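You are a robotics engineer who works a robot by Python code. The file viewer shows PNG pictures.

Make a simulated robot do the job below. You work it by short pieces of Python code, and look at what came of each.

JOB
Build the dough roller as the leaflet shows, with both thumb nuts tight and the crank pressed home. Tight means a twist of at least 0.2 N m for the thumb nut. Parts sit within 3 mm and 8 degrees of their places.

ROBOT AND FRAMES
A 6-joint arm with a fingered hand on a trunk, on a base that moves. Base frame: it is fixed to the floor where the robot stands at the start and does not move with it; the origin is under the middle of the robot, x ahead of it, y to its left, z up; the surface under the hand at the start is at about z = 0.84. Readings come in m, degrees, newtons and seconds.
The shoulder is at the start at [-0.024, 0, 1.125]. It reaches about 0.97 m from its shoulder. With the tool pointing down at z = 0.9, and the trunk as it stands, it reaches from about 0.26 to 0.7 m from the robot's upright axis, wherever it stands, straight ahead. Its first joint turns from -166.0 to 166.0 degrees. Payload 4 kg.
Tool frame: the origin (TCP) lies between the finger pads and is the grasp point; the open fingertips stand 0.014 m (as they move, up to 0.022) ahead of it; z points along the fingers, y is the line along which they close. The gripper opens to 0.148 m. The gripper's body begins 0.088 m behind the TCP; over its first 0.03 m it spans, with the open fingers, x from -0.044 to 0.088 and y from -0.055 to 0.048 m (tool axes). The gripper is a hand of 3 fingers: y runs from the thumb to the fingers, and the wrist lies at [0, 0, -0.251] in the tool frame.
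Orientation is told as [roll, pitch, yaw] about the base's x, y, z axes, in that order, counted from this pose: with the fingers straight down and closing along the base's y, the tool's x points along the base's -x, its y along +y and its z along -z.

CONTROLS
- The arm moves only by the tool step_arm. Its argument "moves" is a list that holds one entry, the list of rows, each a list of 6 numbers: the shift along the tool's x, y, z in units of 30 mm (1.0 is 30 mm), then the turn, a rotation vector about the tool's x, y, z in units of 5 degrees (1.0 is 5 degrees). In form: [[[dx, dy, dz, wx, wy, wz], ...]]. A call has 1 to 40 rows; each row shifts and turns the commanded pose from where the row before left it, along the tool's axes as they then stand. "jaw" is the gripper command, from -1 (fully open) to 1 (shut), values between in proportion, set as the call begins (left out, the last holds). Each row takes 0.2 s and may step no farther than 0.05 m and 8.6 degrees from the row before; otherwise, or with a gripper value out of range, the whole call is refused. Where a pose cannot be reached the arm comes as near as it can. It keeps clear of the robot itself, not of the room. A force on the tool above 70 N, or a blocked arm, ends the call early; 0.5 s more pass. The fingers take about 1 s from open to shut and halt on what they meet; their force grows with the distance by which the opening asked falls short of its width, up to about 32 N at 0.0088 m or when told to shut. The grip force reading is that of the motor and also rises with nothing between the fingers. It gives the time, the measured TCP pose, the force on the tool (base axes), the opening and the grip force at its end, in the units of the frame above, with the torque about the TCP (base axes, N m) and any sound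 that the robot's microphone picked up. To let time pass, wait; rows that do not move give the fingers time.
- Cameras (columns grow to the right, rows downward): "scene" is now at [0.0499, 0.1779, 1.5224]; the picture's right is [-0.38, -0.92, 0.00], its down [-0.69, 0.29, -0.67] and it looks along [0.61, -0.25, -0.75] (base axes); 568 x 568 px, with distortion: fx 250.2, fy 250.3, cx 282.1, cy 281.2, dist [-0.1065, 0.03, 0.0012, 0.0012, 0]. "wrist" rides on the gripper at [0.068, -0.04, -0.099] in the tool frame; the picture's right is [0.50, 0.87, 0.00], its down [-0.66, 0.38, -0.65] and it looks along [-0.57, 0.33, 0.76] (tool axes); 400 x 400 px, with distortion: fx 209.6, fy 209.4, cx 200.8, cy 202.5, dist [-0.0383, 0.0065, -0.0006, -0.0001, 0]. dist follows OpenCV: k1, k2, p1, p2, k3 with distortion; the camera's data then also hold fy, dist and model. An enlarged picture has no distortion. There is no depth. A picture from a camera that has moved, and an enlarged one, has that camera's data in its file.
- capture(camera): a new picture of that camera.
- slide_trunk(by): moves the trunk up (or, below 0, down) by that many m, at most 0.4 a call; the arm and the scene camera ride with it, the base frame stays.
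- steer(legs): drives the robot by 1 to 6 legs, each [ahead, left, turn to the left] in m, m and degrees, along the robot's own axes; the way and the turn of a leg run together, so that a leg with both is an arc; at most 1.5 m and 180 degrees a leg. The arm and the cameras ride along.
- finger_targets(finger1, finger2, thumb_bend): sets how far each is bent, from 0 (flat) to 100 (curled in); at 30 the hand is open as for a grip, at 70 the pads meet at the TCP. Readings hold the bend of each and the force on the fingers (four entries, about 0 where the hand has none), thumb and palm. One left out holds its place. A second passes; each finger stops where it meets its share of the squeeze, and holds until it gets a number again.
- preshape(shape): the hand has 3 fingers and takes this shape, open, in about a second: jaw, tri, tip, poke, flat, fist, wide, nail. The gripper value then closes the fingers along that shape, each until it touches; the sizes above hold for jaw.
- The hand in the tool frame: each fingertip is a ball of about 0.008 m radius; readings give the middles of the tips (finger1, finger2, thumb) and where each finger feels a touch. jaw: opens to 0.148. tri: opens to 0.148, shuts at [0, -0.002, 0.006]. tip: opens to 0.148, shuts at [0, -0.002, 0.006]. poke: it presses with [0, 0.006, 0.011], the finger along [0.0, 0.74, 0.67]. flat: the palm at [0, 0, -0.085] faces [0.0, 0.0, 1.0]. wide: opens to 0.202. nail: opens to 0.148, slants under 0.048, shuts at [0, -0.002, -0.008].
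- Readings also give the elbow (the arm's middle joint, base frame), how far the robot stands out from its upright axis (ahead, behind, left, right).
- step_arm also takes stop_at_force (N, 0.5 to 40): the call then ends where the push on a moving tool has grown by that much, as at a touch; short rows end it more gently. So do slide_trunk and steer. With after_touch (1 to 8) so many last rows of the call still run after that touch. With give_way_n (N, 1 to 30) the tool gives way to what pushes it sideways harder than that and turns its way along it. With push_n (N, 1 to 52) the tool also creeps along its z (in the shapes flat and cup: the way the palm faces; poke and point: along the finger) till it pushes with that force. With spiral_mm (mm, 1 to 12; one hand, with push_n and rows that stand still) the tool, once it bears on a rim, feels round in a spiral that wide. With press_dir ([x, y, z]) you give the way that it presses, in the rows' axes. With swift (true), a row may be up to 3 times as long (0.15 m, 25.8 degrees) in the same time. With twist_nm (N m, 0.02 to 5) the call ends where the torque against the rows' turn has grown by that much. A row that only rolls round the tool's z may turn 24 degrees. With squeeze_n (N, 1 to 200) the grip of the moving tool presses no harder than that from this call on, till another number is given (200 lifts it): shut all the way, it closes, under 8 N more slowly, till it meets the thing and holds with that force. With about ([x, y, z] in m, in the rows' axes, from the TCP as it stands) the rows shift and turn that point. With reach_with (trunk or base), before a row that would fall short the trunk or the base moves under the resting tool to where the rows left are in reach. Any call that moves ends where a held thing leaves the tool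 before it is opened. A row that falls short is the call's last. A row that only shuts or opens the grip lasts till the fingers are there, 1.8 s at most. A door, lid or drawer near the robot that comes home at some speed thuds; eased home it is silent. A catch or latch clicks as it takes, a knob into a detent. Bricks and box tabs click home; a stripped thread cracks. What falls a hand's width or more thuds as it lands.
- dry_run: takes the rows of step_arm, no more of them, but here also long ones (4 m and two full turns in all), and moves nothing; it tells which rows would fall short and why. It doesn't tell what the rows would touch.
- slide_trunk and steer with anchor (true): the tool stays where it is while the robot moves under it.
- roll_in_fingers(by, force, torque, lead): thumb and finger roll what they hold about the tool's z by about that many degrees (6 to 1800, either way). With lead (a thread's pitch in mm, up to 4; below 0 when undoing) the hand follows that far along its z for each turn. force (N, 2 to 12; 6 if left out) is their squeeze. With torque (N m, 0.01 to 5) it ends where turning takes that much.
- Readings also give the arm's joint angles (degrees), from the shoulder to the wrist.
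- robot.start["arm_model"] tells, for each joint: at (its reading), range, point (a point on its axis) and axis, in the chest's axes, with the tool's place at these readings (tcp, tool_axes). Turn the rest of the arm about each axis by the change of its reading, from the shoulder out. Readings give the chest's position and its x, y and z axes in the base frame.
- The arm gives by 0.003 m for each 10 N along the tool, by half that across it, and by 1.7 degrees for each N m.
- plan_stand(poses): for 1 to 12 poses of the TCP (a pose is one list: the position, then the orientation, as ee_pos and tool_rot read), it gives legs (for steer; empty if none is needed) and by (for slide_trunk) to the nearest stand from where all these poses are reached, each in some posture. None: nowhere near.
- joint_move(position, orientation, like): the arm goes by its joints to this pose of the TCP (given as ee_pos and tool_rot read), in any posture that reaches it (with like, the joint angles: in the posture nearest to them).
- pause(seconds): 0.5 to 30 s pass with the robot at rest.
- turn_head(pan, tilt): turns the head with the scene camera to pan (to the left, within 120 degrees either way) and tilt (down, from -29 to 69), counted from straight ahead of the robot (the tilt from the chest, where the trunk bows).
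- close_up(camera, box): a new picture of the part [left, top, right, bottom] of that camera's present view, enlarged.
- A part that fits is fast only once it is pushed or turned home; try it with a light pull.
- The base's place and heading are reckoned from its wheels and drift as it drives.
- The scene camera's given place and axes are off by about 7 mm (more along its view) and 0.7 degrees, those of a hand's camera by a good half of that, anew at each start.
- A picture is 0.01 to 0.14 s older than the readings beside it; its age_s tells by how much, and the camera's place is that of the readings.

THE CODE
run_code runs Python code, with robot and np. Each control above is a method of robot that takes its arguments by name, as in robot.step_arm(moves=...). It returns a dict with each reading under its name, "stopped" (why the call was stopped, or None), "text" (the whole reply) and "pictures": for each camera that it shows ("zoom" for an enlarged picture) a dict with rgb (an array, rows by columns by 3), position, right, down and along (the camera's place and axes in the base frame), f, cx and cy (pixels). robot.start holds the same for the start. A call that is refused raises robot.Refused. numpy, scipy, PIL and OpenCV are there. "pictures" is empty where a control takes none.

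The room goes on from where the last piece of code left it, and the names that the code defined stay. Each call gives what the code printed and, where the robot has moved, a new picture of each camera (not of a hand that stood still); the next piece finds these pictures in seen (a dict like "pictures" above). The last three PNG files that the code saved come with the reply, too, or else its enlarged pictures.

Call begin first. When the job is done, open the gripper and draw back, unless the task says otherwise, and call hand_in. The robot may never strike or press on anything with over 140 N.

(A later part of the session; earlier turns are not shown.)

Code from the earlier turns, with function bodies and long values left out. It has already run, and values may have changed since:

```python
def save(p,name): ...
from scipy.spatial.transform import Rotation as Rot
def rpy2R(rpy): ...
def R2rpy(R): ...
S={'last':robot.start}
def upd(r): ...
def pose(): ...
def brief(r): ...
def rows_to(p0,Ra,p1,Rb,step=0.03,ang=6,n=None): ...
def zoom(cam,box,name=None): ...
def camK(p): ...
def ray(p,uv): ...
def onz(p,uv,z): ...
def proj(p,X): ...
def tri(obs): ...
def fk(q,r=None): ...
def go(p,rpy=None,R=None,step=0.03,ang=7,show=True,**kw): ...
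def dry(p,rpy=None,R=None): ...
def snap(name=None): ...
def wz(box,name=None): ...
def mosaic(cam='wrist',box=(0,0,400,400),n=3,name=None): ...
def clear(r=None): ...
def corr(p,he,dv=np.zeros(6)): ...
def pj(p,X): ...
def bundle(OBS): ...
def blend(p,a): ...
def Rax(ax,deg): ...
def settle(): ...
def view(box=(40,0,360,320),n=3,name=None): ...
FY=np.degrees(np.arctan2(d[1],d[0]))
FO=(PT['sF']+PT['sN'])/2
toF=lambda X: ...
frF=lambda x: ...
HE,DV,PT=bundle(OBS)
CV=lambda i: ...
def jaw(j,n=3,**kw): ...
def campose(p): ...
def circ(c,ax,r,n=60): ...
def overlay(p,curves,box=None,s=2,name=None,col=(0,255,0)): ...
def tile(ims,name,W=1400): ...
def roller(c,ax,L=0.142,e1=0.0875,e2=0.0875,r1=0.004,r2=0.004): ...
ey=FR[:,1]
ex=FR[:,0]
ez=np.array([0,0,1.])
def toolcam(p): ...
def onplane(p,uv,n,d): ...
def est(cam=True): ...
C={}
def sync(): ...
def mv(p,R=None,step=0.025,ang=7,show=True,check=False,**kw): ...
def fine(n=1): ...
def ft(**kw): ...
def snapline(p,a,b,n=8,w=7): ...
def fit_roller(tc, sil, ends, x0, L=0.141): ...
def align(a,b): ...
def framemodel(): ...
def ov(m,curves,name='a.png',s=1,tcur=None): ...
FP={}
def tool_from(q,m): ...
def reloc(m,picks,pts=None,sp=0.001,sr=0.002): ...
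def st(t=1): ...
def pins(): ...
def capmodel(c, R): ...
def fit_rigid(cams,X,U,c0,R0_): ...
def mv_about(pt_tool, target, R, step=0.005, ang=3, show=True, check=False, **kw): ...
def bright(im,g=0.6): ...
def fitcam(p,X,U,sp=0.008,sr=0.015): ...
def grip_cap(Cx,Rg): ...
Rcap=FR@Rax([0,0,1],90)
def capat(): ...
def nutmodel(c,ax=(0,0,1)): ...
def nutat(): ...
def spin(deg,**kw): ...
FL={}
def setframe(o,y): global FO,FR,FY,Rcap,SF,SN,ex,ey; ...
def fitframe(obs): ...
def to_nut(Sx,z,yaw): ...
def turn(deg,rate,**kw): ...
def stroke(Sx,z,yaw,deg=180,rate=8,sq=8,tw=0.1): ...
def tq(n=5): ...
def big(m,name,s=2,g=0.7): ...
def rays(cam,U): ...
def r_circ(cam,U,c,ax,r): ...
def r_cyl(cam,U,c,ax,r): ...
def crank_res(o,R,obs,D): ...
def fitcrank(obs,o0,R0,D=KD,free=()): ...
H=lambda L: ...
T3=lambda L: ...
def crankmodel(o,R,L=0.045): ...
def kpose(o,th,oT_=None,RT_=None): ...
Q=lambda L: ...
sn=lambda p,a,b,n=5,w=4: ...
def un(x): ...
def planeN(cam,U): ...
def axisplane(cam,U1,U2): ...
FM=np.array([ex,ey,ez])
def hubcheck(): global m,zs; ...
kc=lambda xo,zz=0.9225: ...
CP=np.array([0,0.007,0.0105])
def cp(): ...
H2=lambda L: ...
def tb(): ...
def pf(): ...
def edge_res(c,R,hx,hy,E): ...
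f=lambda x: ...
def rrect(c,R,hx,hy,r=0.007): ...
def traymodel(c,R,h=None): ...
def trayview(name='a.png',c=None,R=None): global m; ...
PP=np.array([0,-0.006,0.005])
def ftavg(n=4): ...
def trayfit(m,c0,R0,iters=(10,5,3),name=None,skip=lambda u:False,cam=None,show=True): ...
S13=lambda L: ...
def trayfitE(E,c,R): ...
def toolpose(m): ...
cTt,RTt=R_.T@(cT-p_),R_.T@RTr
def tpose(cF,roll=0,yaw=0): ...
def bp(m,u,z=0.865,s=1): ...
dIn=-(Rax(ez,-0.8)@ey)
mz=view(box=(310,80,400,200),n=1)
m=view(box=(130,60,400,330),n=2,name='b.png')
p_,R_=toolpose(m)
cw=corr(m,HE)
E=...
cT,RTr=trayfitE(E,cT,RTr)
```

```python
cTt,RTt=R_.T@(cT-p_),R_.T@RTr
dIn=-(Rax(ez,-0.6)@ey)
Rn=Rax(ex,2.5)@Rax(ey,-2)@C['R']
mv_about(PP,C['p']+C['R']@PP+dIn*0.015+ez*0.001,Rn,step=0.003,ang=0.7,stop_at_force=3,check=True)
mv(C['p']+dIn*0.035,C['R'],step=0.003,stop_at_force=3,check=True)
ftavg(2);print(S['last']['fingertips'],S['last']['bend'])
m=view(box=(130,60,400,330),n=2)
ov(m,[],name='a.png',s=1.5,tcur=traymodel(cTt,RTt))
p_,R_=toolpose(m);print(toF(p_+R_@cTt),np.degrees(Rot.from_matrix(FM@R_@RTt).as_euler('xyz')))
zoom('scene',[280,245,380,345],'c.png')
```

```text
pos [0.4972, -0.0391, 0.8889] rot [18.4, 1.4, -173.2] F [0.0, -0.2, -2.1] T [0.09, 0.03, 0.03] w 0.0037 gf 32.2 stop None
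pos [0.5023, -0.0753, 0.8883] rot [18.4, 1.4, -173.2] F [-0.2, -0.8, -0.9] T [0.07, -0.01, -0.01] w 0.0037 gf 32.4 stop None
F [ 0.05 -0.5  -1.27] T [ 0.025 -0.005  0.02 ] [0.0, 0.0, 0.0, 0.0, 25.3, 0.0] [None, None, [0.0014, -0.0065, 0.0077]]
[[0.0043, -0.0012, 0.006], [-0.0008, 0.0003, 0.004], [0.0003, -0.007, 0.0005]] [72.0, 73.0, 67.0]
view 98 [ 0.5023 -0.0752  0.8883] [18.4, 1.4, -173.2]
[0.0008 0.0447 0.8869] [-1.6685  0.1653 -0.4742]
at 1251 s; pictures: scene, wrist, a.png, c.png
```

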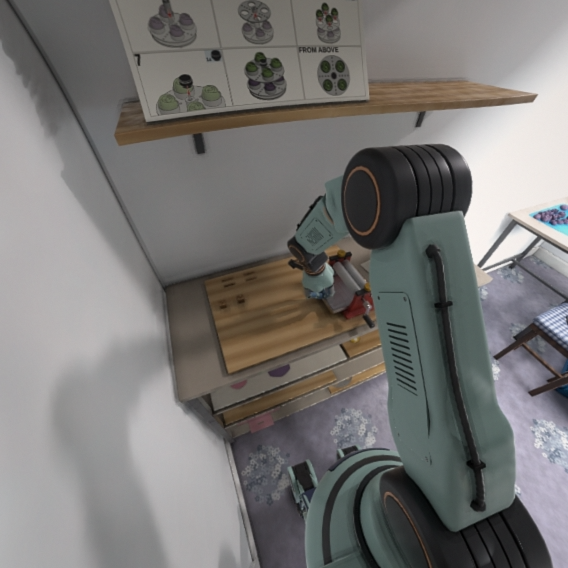

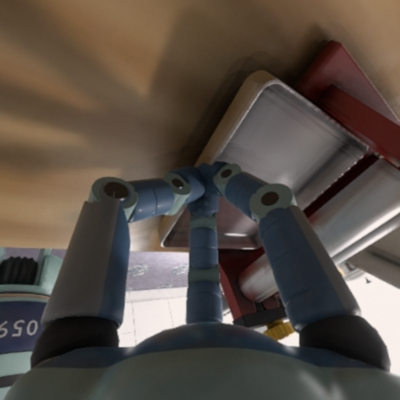

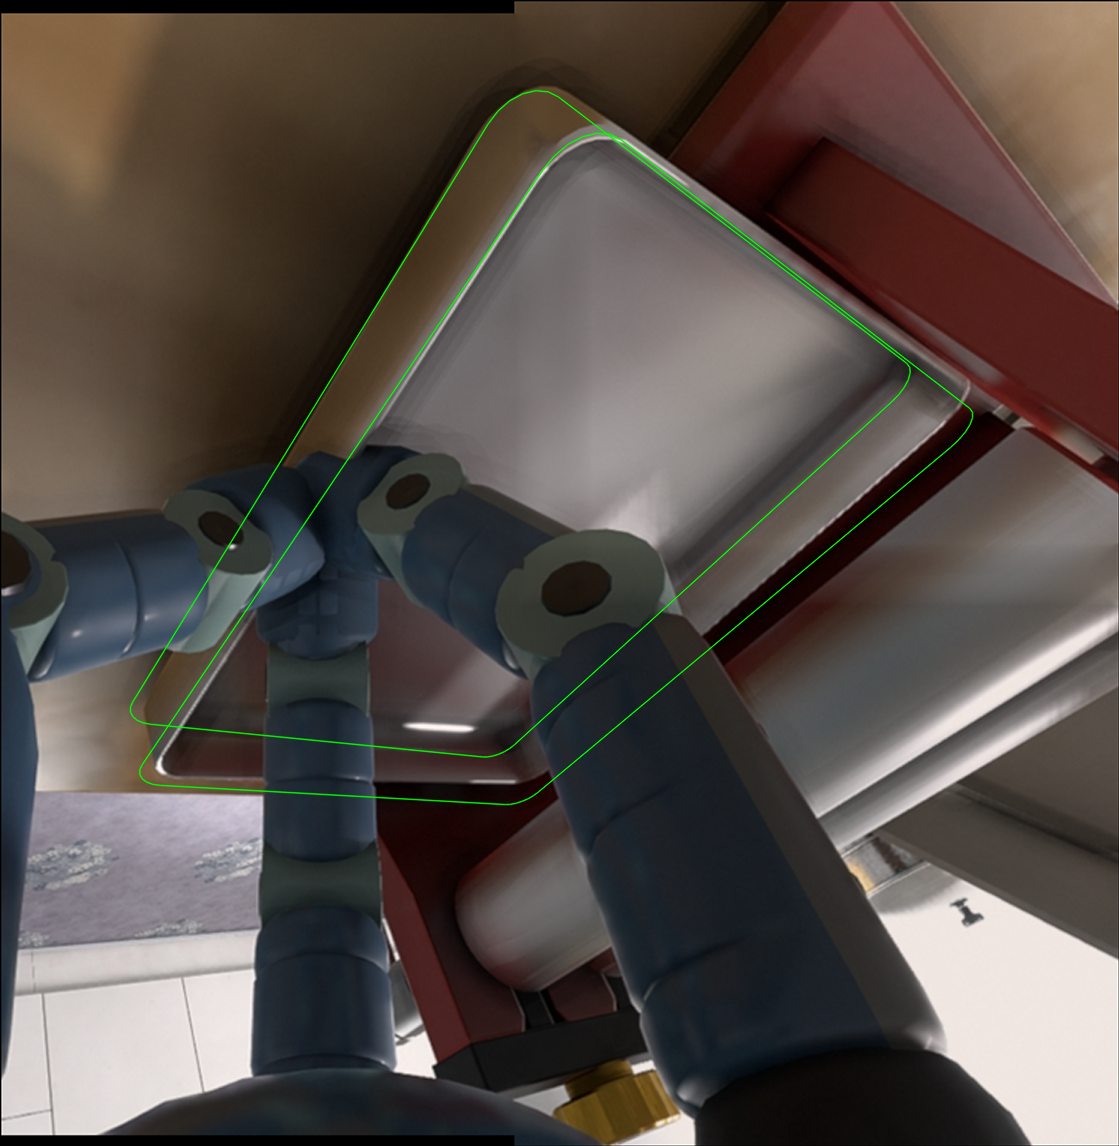

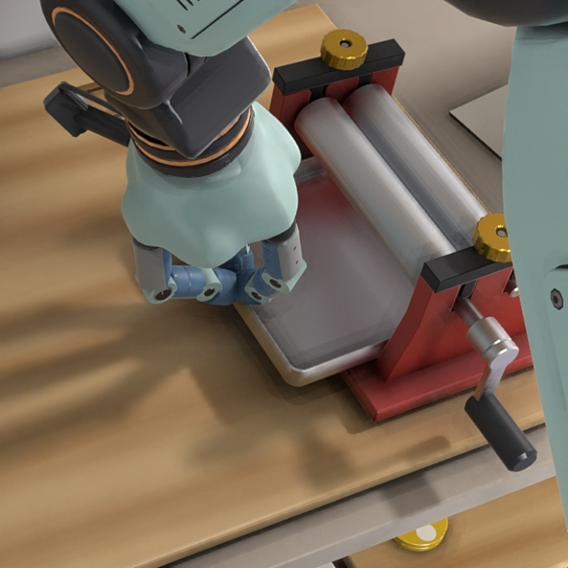

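```python
mv(C['p']+dIn*0.016-ez*0.002,C['R'],step=0.003,stop_at_force=3,check=True);ftavg(1)
for i in range(7):
    mv(C['p']-ez*0.001,C['R'],step=0.001,show=False)
    r=upd(robot.pause(seconds=0.6));print(toF(est()[0]).round(4),r['mean force'])
    if r['mean force'][2]>0.3:break
m=view(box=(130,40,400,330),n=2,name='a.png')
zoom('scene',[290,245,390,345],'c.png')
```

```text
pos [0.5027, -0.0835, 0.8874] rot [18.6, 1.4, -173.3] F [-0.4, -0.6, 1.8] T [-0.03, 0.01, -0.01] w 0.0037 gf 32.1 stop stopped in row 5: the force on the tool changed by as much as was asked; the commanded pose now lies on the row's line, as far along as the tool got
F [-0.4  -0.35  0.77] T [-0.01  0.02  0.  ] [0.0, 0.0, 0.0, 0.0, 25.0, 0.1] [None, None, [0.0018, -0.0064, 0.0068]]
[0.0028 0.0924 0.8874] [-0.04, -0.07, 2.6]
view 99 [ 0.5027 -0.0833  0.8869] [18.6, 1.4, -173.3]
at 1255 s; pictures: scene, wrist, a.png, c.png
```

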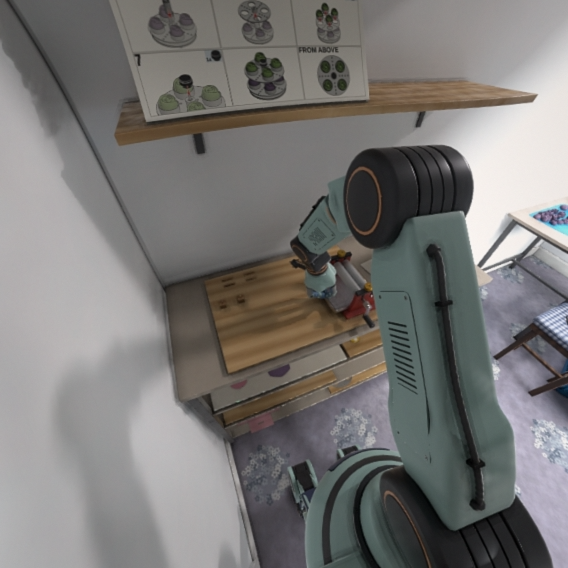

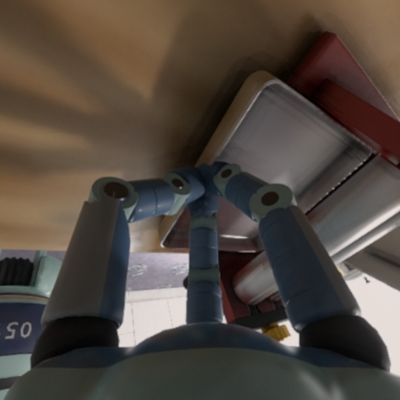

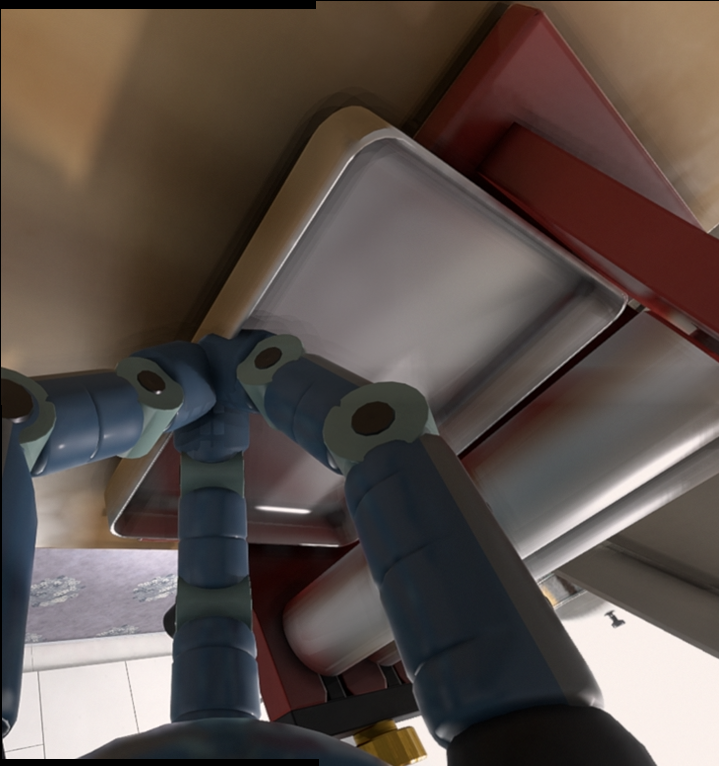

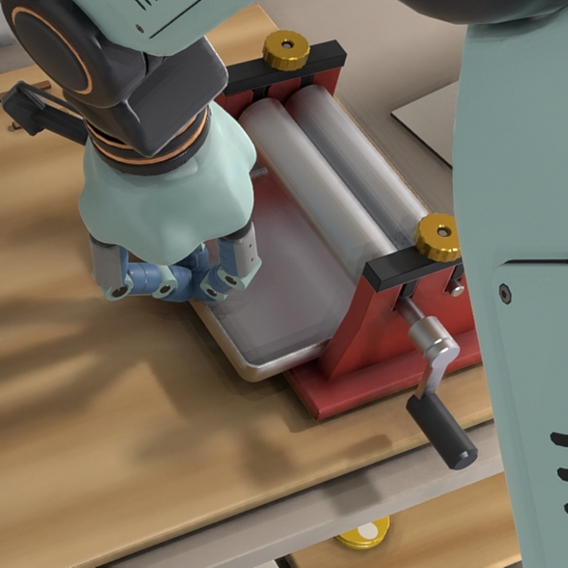

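```python
mv(C['p']+ez*0.001,C['R'],step=0.001);ftavg(1)
r=jaw(1,n=3,squeeze_n=8);brief(r)
ft(finger1=67,finger2=67,thumb_bend=59);st(0.8)
zoom('scene',[290,245,390,345],'b.png')
mv(C['p']-C['R'][:,2]*0.004+ez*0.018,C['R'],step=0.003,stop_at_force=3)
mv(C['p']+ey*0.03+ez*0.01,C['R'],step=0.008,stop_at_force=3)
m=view(box=(130,40,400,330),n=2,name='a.png')
zoom('scene',[290,245,390,345],'c.png')
```

```text
pos [0.5027, -0.0833, 0.8873] rot [18.6, 1.4, -173.3] F [-0.9, -0.2, 2.1] T [-0.01, -0.01, -0.03] w 0.0037 gf 32.3 stop None
F [ 0.45 -0.54  0.84] T [ 0.   -0.01  0.  ] [0.1, 0.1, 0.0, 0.0, 25.1, 0.0] [None, None, [0.002, -0.0069, 0.0074]]
pos [0.5026, -0.0833, 0.8871] rot [18.5, 1.3, -173.3] F [-0.3, -0.4, 1.0] T [0.02, 0.02, -0.03] w 0.0024 gf 9.6 stop None
bend [67.0, 67.0, 59.0] tips [[0.0119, 0.0064, 0.0066], [-0.0112, 0.0058, 0.0054], [-0.0006, -0.028, 0.0066]] ff [0.0, 0.0, 0.1, 0.0, 0.1, 0.0] F [0.0, -0.8, 0.6] gf 0.0 touch None
F [0.05, 0.18, -0.26] T [-0.04, -0.01, 0.01] ff [0.0, 0.0, 0.1, 0.1, 0.0, 0.0] touch None tips [[0.0122, 0.0064, 0.0061], [-0.0113, 0.0072, 0.0065], [-0.0006, -0.028, 0.0066]] [67.0, 67.0, 59.0]
pos [0.5034, -0.0806, 0.9091] rot [18.5, 1.5, -173.3] F [-1.1, -1.0, 0.4] T [0.01, 0.01, 0.01] w 0.0214 gf 0.0 stop None
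pos [0.4995, -0.0541, 0.9191] rot [18.5, 1.3, -173.2] F [0.5, 0.3, -0.1] T [0.0, -0.01, 0.0] w 0.0214 gf 0.1 stop None
view 100 [ 0.4995 -0.0542  0.9189] [18.5, 1.3, -173.2]
at 1263 s; pictures: scene, wrist, b.png, a.png, c.png
```

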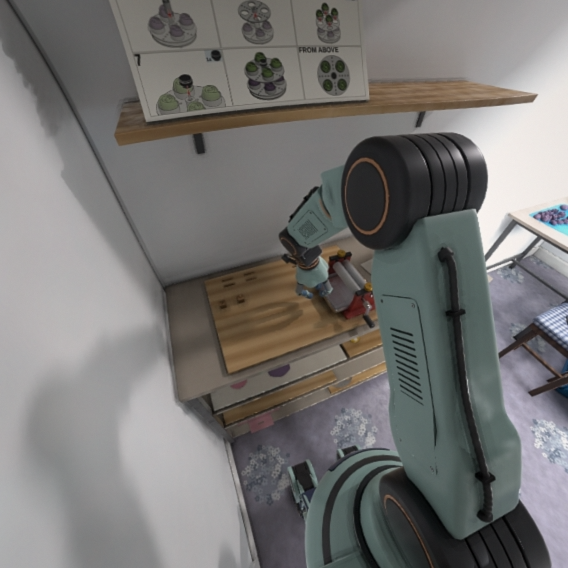

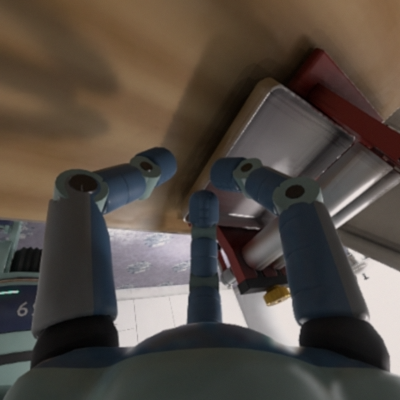

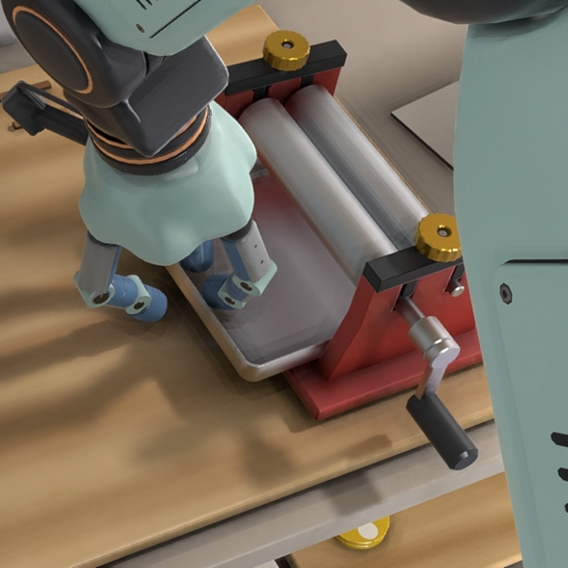

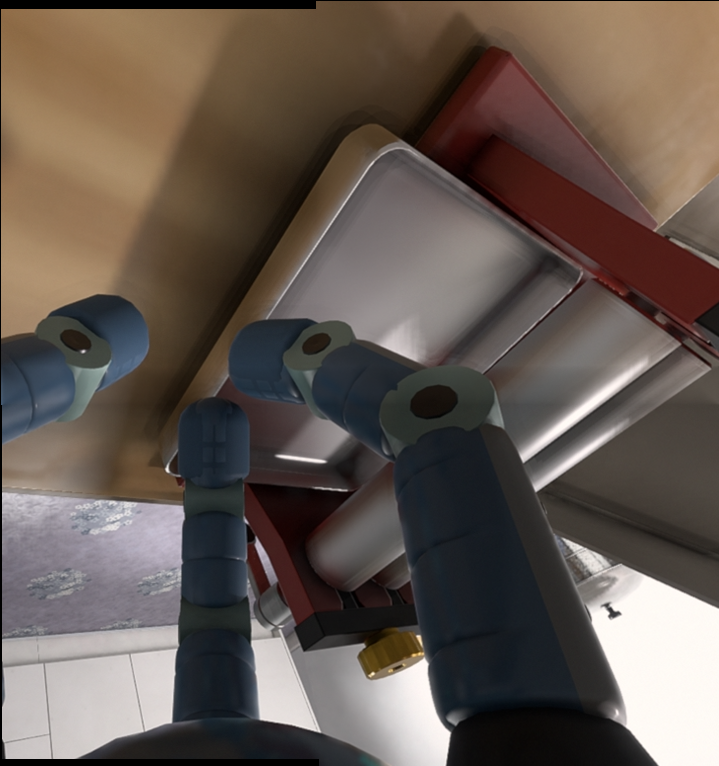

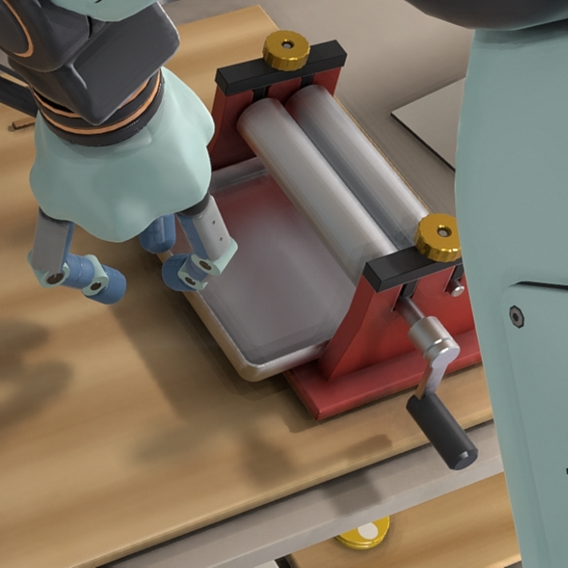

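```python
FYn=FY-0.6;exn,eyn=Rax(ez,-0.6)@ex,Rax(ez,-0.6)@ey
Rs=Rax(exn,-25)@rpy2R([0,0,FYn-180])
mv(frF([0.004,0.16,0.935]),Rs,step=0.012,ang=2,check=True)
upd(robot.preshape(shape='poke'));settle();settle()
mv(frF([0.0043,0.118,0.876])-Rs@CP,Rs,step=0.008,check=True,stop_at_force=4);settle();print(cp(),S['last']['fingertips'])
r=mv(frF([0.0040,0.080,0.8755])-Rs@CP,Rs,step=0.002,check=True,stop_at_force=3.5)
ftavg(1);print(cp())
m=view(box=(130,40,400,330),n=2,name='a.png')
zoom('scene',[295,245,395,345],'c.png')
```

```text
pos [0.4981, -0.015, 0.9333] rot [24.8, 0.3, -173.4] F [0.3, -0.5, -0.9] T [-0.03, -0.01, 0.01] w 0.0216 gf 0.2 stop None
pos [0.502, -0.0457, 0.8822] rot [24.8, 0.2, -173.4] F [0.0, -0.3, -0.2] T [-0.01, 0.01, 0.0] w 0.0003 gf 0.1 stop None
[0.0061 0.1188 0.8757] [[0.016, 0.0092, -0.0315], [-0.0152, 0.0092, -0.0309], [-0.0001, -0.0005, 0.0065]]
pos [0.5046, -0.0841, 0.882] rot [24.8, 0.3, -173.4] F [-0.2, -0.3, -0.2] T [0.02, 0.01, -0.01] w 0.0003 gf 0.0 stop None
F [ 0.41  0.15 -0.05] T [-0.01  0.    0.  ] [0.0, 0.0, 0.0, 0.0, 0.3, 0.0] None
[0.0044 0.0801 0.8765]
view 101 [ 0.5046 -0.0841  0.8819] [24.8, 0.3, -173.4]
at 1276 s; pictures: scene, wrist, a.png, c.png
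```

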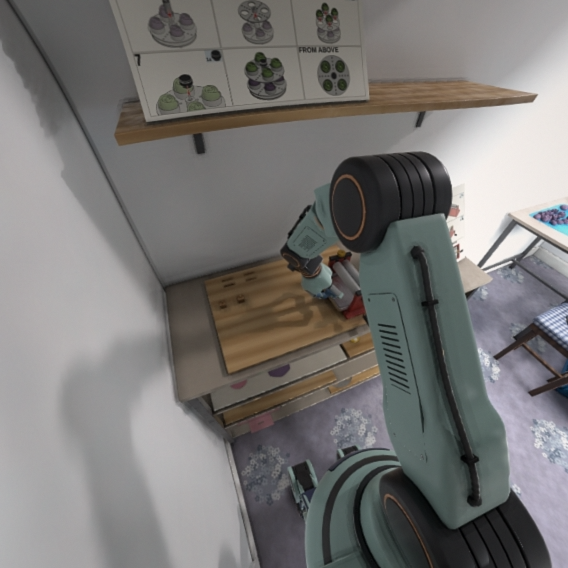

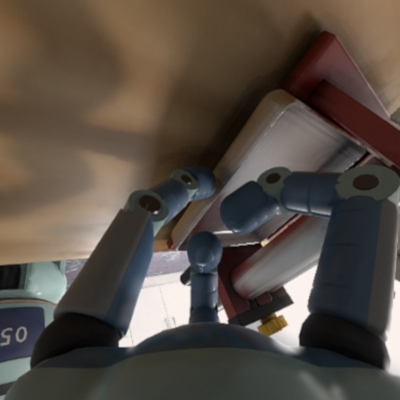

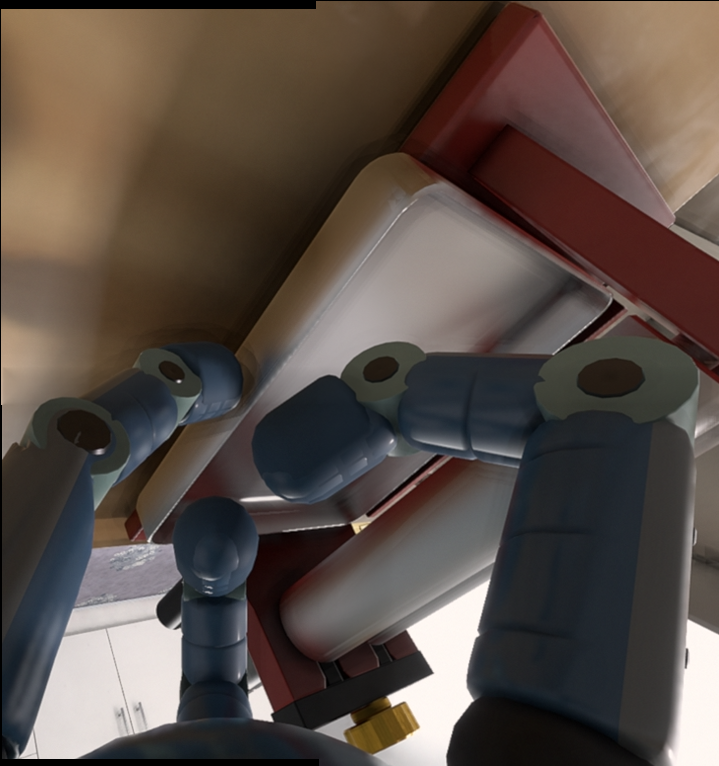

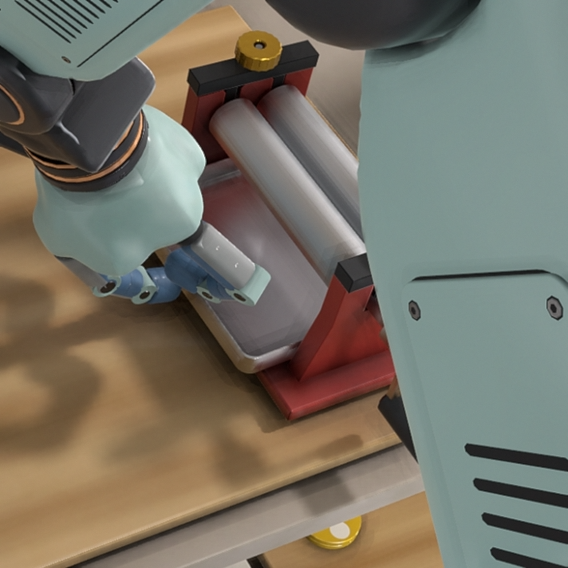

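```python
Rs=Rax(exn,-32)@rpy2R([0,0,FYn-180])
mv_about(CP,frF([0.0040,0.082,0.8755]),Rs,ang=2,check=True,stop_at_force=3)
r=mv(frF([0.0039,0.068,0.8755])-Rs@CP,Rs,step=0.002,check=True,stop_at_force=3.5)
for y in np.arange(0.067,0.050,-0.001):
    mv(frF([0.0038,y,0.8755])-Rs@CP,Rs,step=0.001,show=False)
    rr=upd(robot.pause(seconds=0.5));F=FM@np.array(rr['mean force']);print(round(y,3),cp().round(4),F.round(1),rr['finger forces'],rr.get('touch'))
    if F[1]>3.5:break
m=view(box=(130,10,400,330),n=2,name='a.png')
zoom('scene',[295,245,395,345],'c.png')
```

```text
pos [0.5057, -0.0807, 0.8812] rot [31.7, 0.3, -173.5] F [0.5, -0.6, 0.6] T [-0.02, 0.05, 0.01] w 0.0003 gf 0.0 stop None
pos [0.5062, -0.0938, 0.8802] rot [31.7, 0.3, -173.5] F [0.4, 0.7, 0.2] T [-0.02, 0.03, 0.0] w 0.0003 gf 0.0 stop None
0.067 [0.0053 0.0684 0.8762] [ 0.2  0.5 -0.1] [0.1, 0.0, 0.0, 0.1, 0.2, 0.0] None
0.066 [0.0051 0.0675 0.8759] [-0. -0. -0.] [0.0, 0.1, 0.0, 0.0, 0.3, 0.0] None
0.065 [0.0047 0.0654 0.8758] [-0.1  0.5 -0.5] [0.0, 0.0, 0.0, 0.1, 0.3, 0.0] None
0.064 [0.0046 0.0641 0.8757] [ 0.1  0.5 -0.3] [0.1, 0.0, 0.1, 0.1, 0.3, 0.0] None
0.063 [0.0046 0.0641 0.8757] [-0.2  0.5 -0.4] [0.0, 0.0, 0.0, 0.0, 0.2, 0.1] None
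0.062 [0.0049 0.0632 0.8754] [ 0.   0.1 -0.2] [0.0, 0.1, 0.0, 0.0, 0.1, 0.0] None
0.061 [0.0049 0.063  0.8757] [ 0.4  0.4 -0.2] [0.0, 0.1, 0.0, 0.0, 0.2, 0.1] None
0.06 [0.0052 0.0613 0.8757] [0.1 0.9 0.2] [0.0, 0.0, 0.0, 0.0, 0.6, 0.1] [None, None, [-0.0005, 0.0066, 0.0108]]
0.059 [0.0054 0.0599 0.8759] [ 0.1  0.5 -0.4] [0.0, 0.0, 0.1, 0.0, 0.6, 0.0] [None, None, [0.0006, 0.006, 0.0086]]
0.058 [0.005  0.0592 0.8753] [0.7 2.  0.7] [0.0, 0.0, 0.0, 0.1, 2.2, 0.0] [None, None, [-0.0003, 0.0059, 0.0081]]
0.057 [0.0045 0.059  0.8756] [0.2 1.7 0.9] [0.1, 0.0, 0.0, 0.1, 2.1, 0.0] [None, None, [-0.0007, 0.0046, 0.0108]]
0.056 [0.0051 0.0592 0.8758] [-0.4  3.   0.3] [0.0, 0.0, 0.1, 0.0, 2.9, 0.0] [None, None, [0.0001, 0.0043, 0.0097]]
0.055 [0.0051 0.059  0.8757] [-0.5  5.8  1.1] [0.0, 0.1, 0.0, 0.0, 6.6, 0.1] [None, None, [0.0006, 0.0024, 0.0097]]
view 102 [ 0.5087 -0.1038  0.8802] [31.6, 0.3, -173.5]
at 1294 s; pictures: scene, wrist, a.png, c.png
```

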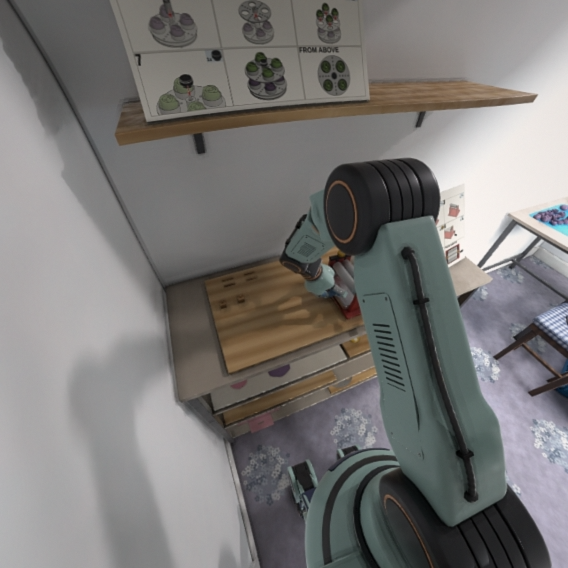

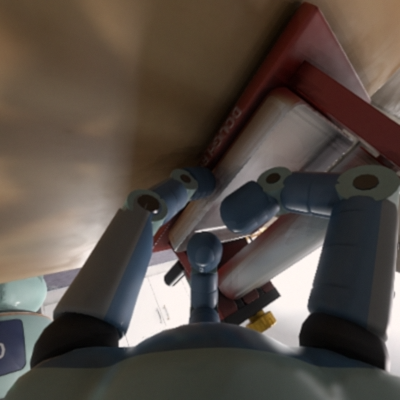

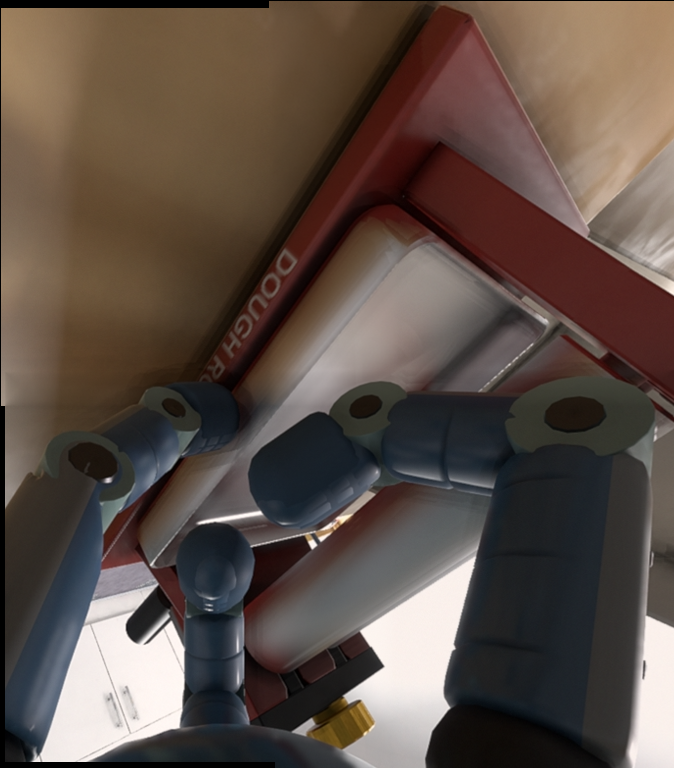

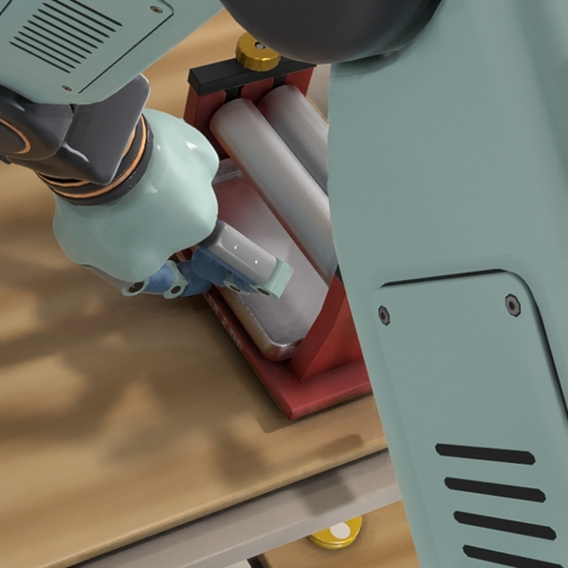

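```python
mv(frF([0.004,0.075,0.878])-Rs@CP,Rs,step=0.004)
mv(frF([0.004,0.15,0.96]),Rs,step=0.015,check=True)
R3=rpy2R([0,0,FYn-180])
mv(frF([0.0,0.14,1.0]),R3,step=0.015,ang=4,check=True)
upd(robot.preshape(shape='jaw'))
mv(frF([0.0,0.03,1.015]),R3,step=0.015,check=True);print(clear())
mA=view(box=(60,20,340,300),n=3,name='a.png')
```

```text
pos [0.5064, -0.0876, 0.8828] rot [31.7, 0.3, -173.5] F [-0.5, -0.9, 1.1] T [-0.01, -0.02, 0.01] w 0.0003 gf 0.1 stop None
pos [0.4972, -0.0246, 0.9585] rot [31.7, 0.4, -173.5] F [0.5, -0.1, 0.4] T [0.03, 0.04, -0.01] w 0.0003 gf 0.1 stop None
pos [0.4942, -0.0339, 0.9998] rot [-0.4, 0.2, -173.2] F [0.2, -0.3, 0.3] T [0.01, 0.03, -0.01] w 0.0003 gf 0.0 stop None
pos [0.5093, -0.1432, 1.0143] rot [-0.5, 0.2, -173.4] F [0.5, 0.3, 0.0] T [-0.04, -0.02, -0.02] w 0.1477 gf 0.1 stop None
0.074
view 103 [ 0.5097 -0.1429  1.0143] [-0.3, 0.2, -173.3]
at 1303 s; pictures: scene, wrist, a.png
```

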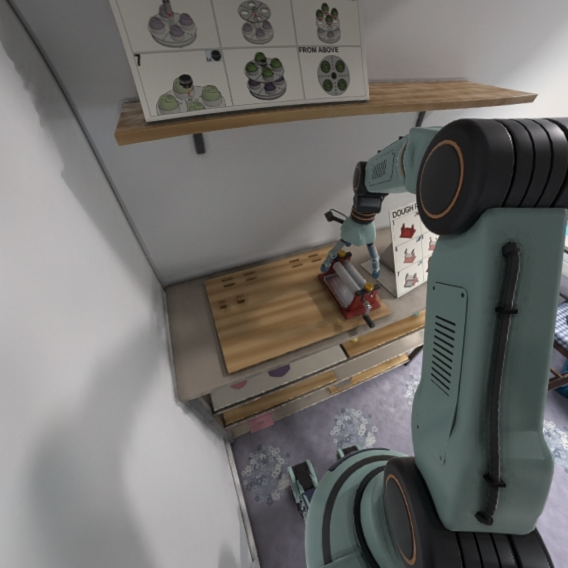

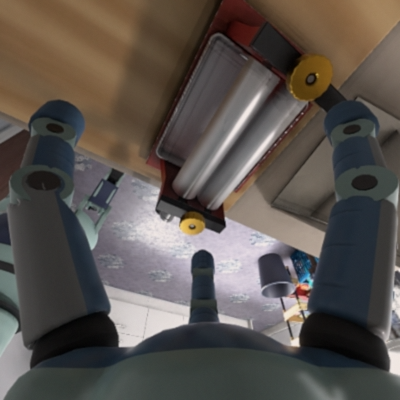

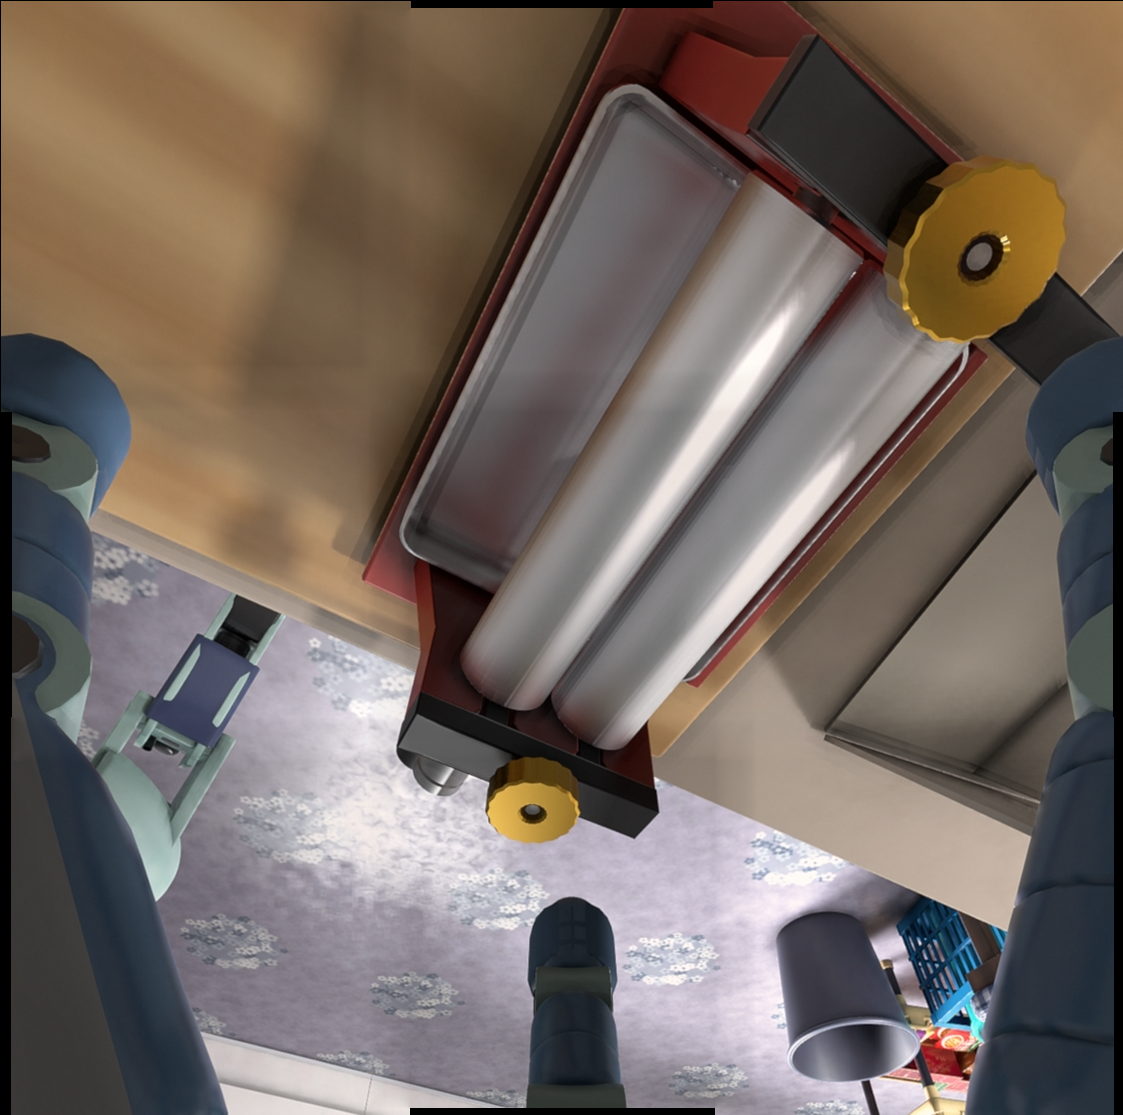

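```python
mv(frF([0.0,0.0,1.015]),rpy2R([0,0,FYn-90]),step=0.015,ang=5,check=True)
mv(frF([-0.01,-0.02,1.015]),rpy2R([0,0,FYn]),step=0.015,ang=5,check=True);print(clear())
mB=view(box=(60,0,340,280),n=3,name='a.png')
```

```text
pos [0.5133, -0.1745, 1.0128] rot [-0.1, 0.6, -83.2] F [0.6, -0.1, -0.6] T [-0.01, 0.01, 0.03] w 0.1477 gf 0.1 stop None
pos [0.5046, -0.1944, 1.0132] rot [0.4, -0.2, 6.7] F [1.0, 0.6, 0.3] T [0.05, 0.01, 0.03] w 0.1477 gf 0.0 stop None
0.083
view 104 [ 0.5048 -0.1945  1.0135] [0.4, -0.2, 6.6]
at 1312 s; pictures: scene, wrist, a.png
```

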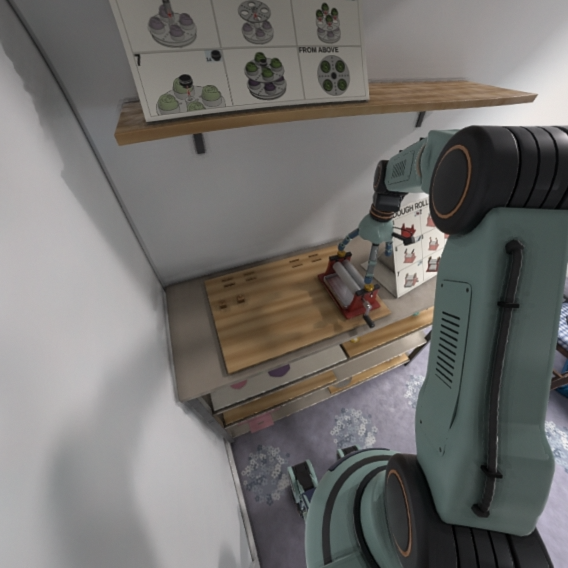

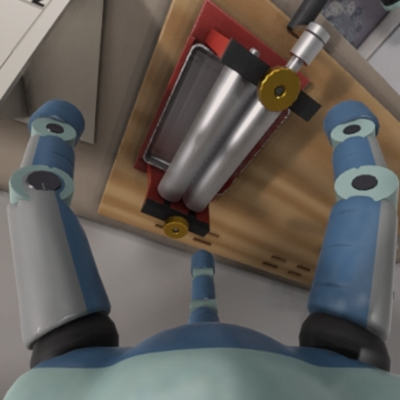

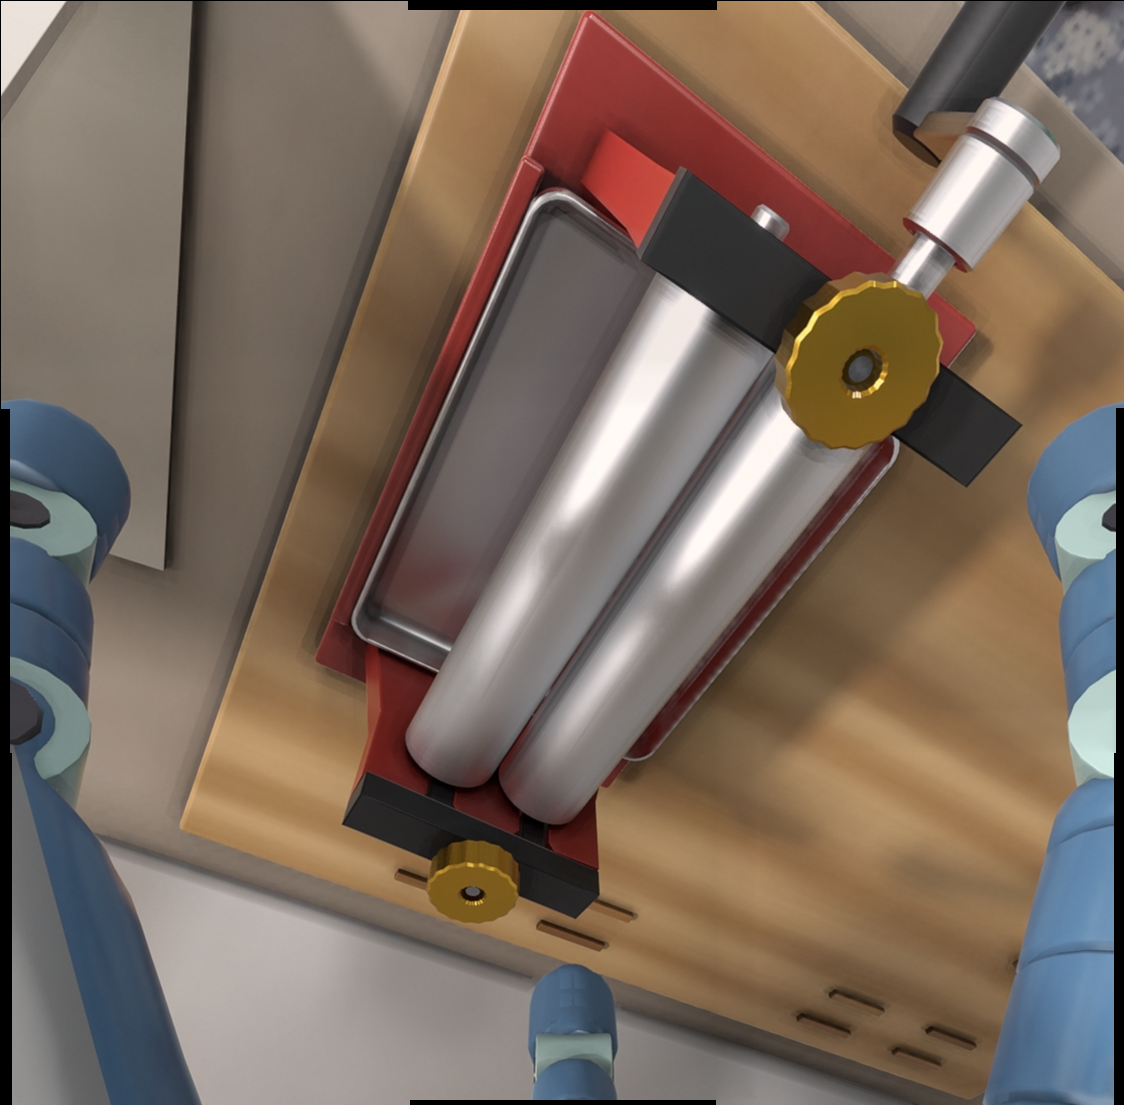

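```python
print({k:v for k,v in FL.items()})
qa,qb=fitframe([(mA,{'bNf':(365,579),'sN':(533,810),'sF':(979,257)}),(mB,{'bNb':(590,16),'bNf':(974,329),'bFb':(318,658),'sN':(860,369),'sF':(473,891)})])
FM=np.array([ex,ey,ez]);print(FO,FY)
Rk0=np.stack([-ex,-ez,np.cross(-ex,-ez)],1)
mod=traymodel(frF([0,0,0.881]),FM.T)[:1]+roller(frF([0,0.016,0.922]),ex,L=0.14)[0:3:2]+roller(frF([0,-0.016,0.922]),ex,L=0.14)[0:3:2]+crankmodel(frF([-0.098,0.016,0.922]),Rk0)
for x in(-0.078,0.078): mod+=capmodel(frF([x,0,0.955]),Rcap)[:1]
mod+=[np.array([FP[k] for k in('bNf','bNb','bFb','bFf','bNf')])]
overlay(qa,mod,box=[300,0,1100,880],s=1.3,name='a.png');overlay(qb,mod,box=[280,0,1100,950],s=1.3,name='b.png')
```

```text
{'NiB': [-0.0724, -0.0398, 0.9452], 'NiF': [-0.0724, 0.04, 0.9452], 'NoB': [-0.0838, -0.0398, 0.9452], 'NoF': [-0.0838, 0.04, 0.9452], 'sN': [-0.078, 0, 0.967], 'bNf': [-0.0994, 0.0643, 0.865], 'bNb': [-0.0994, -0.064, 0.865], 'sNc': [-0.078, 0, 0.955], 'FiB': [0.0724, -0.0398, 0.9452], 'FiF': [0.0724, 0.04, 0.9452], 'FoB': [0.0838, -0.0398, 0.9452], 'FoF': [0.0838, 0.04, 0.9452], 'sF': [0.078, 0, 0.967], 'bFf': [0.0994, 0.0643, 0.865], 'bFb': [0.0994, -0.064, 0.865], 'sFc': [0.078, 0, 0.955]}
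res [-1.1  0.4  0.8 -1.6 -0.3  0.  -0.2  0.8 -1.2  0.6  0.3  0.2 -0.1 -2.5  1.8  0.9 -0.7  2.  -0.9  0.5  0.3 -1.7  0.2 -0.8  0.4 -0.2  0.9 -0.2]
shift [1.2947 0.6346 0.    ] 0.10405983695475562
[ 0.5157 -0.1742  0.    ] 6.766603677192877
at 1312 s; pictures: a.png, b.png
```

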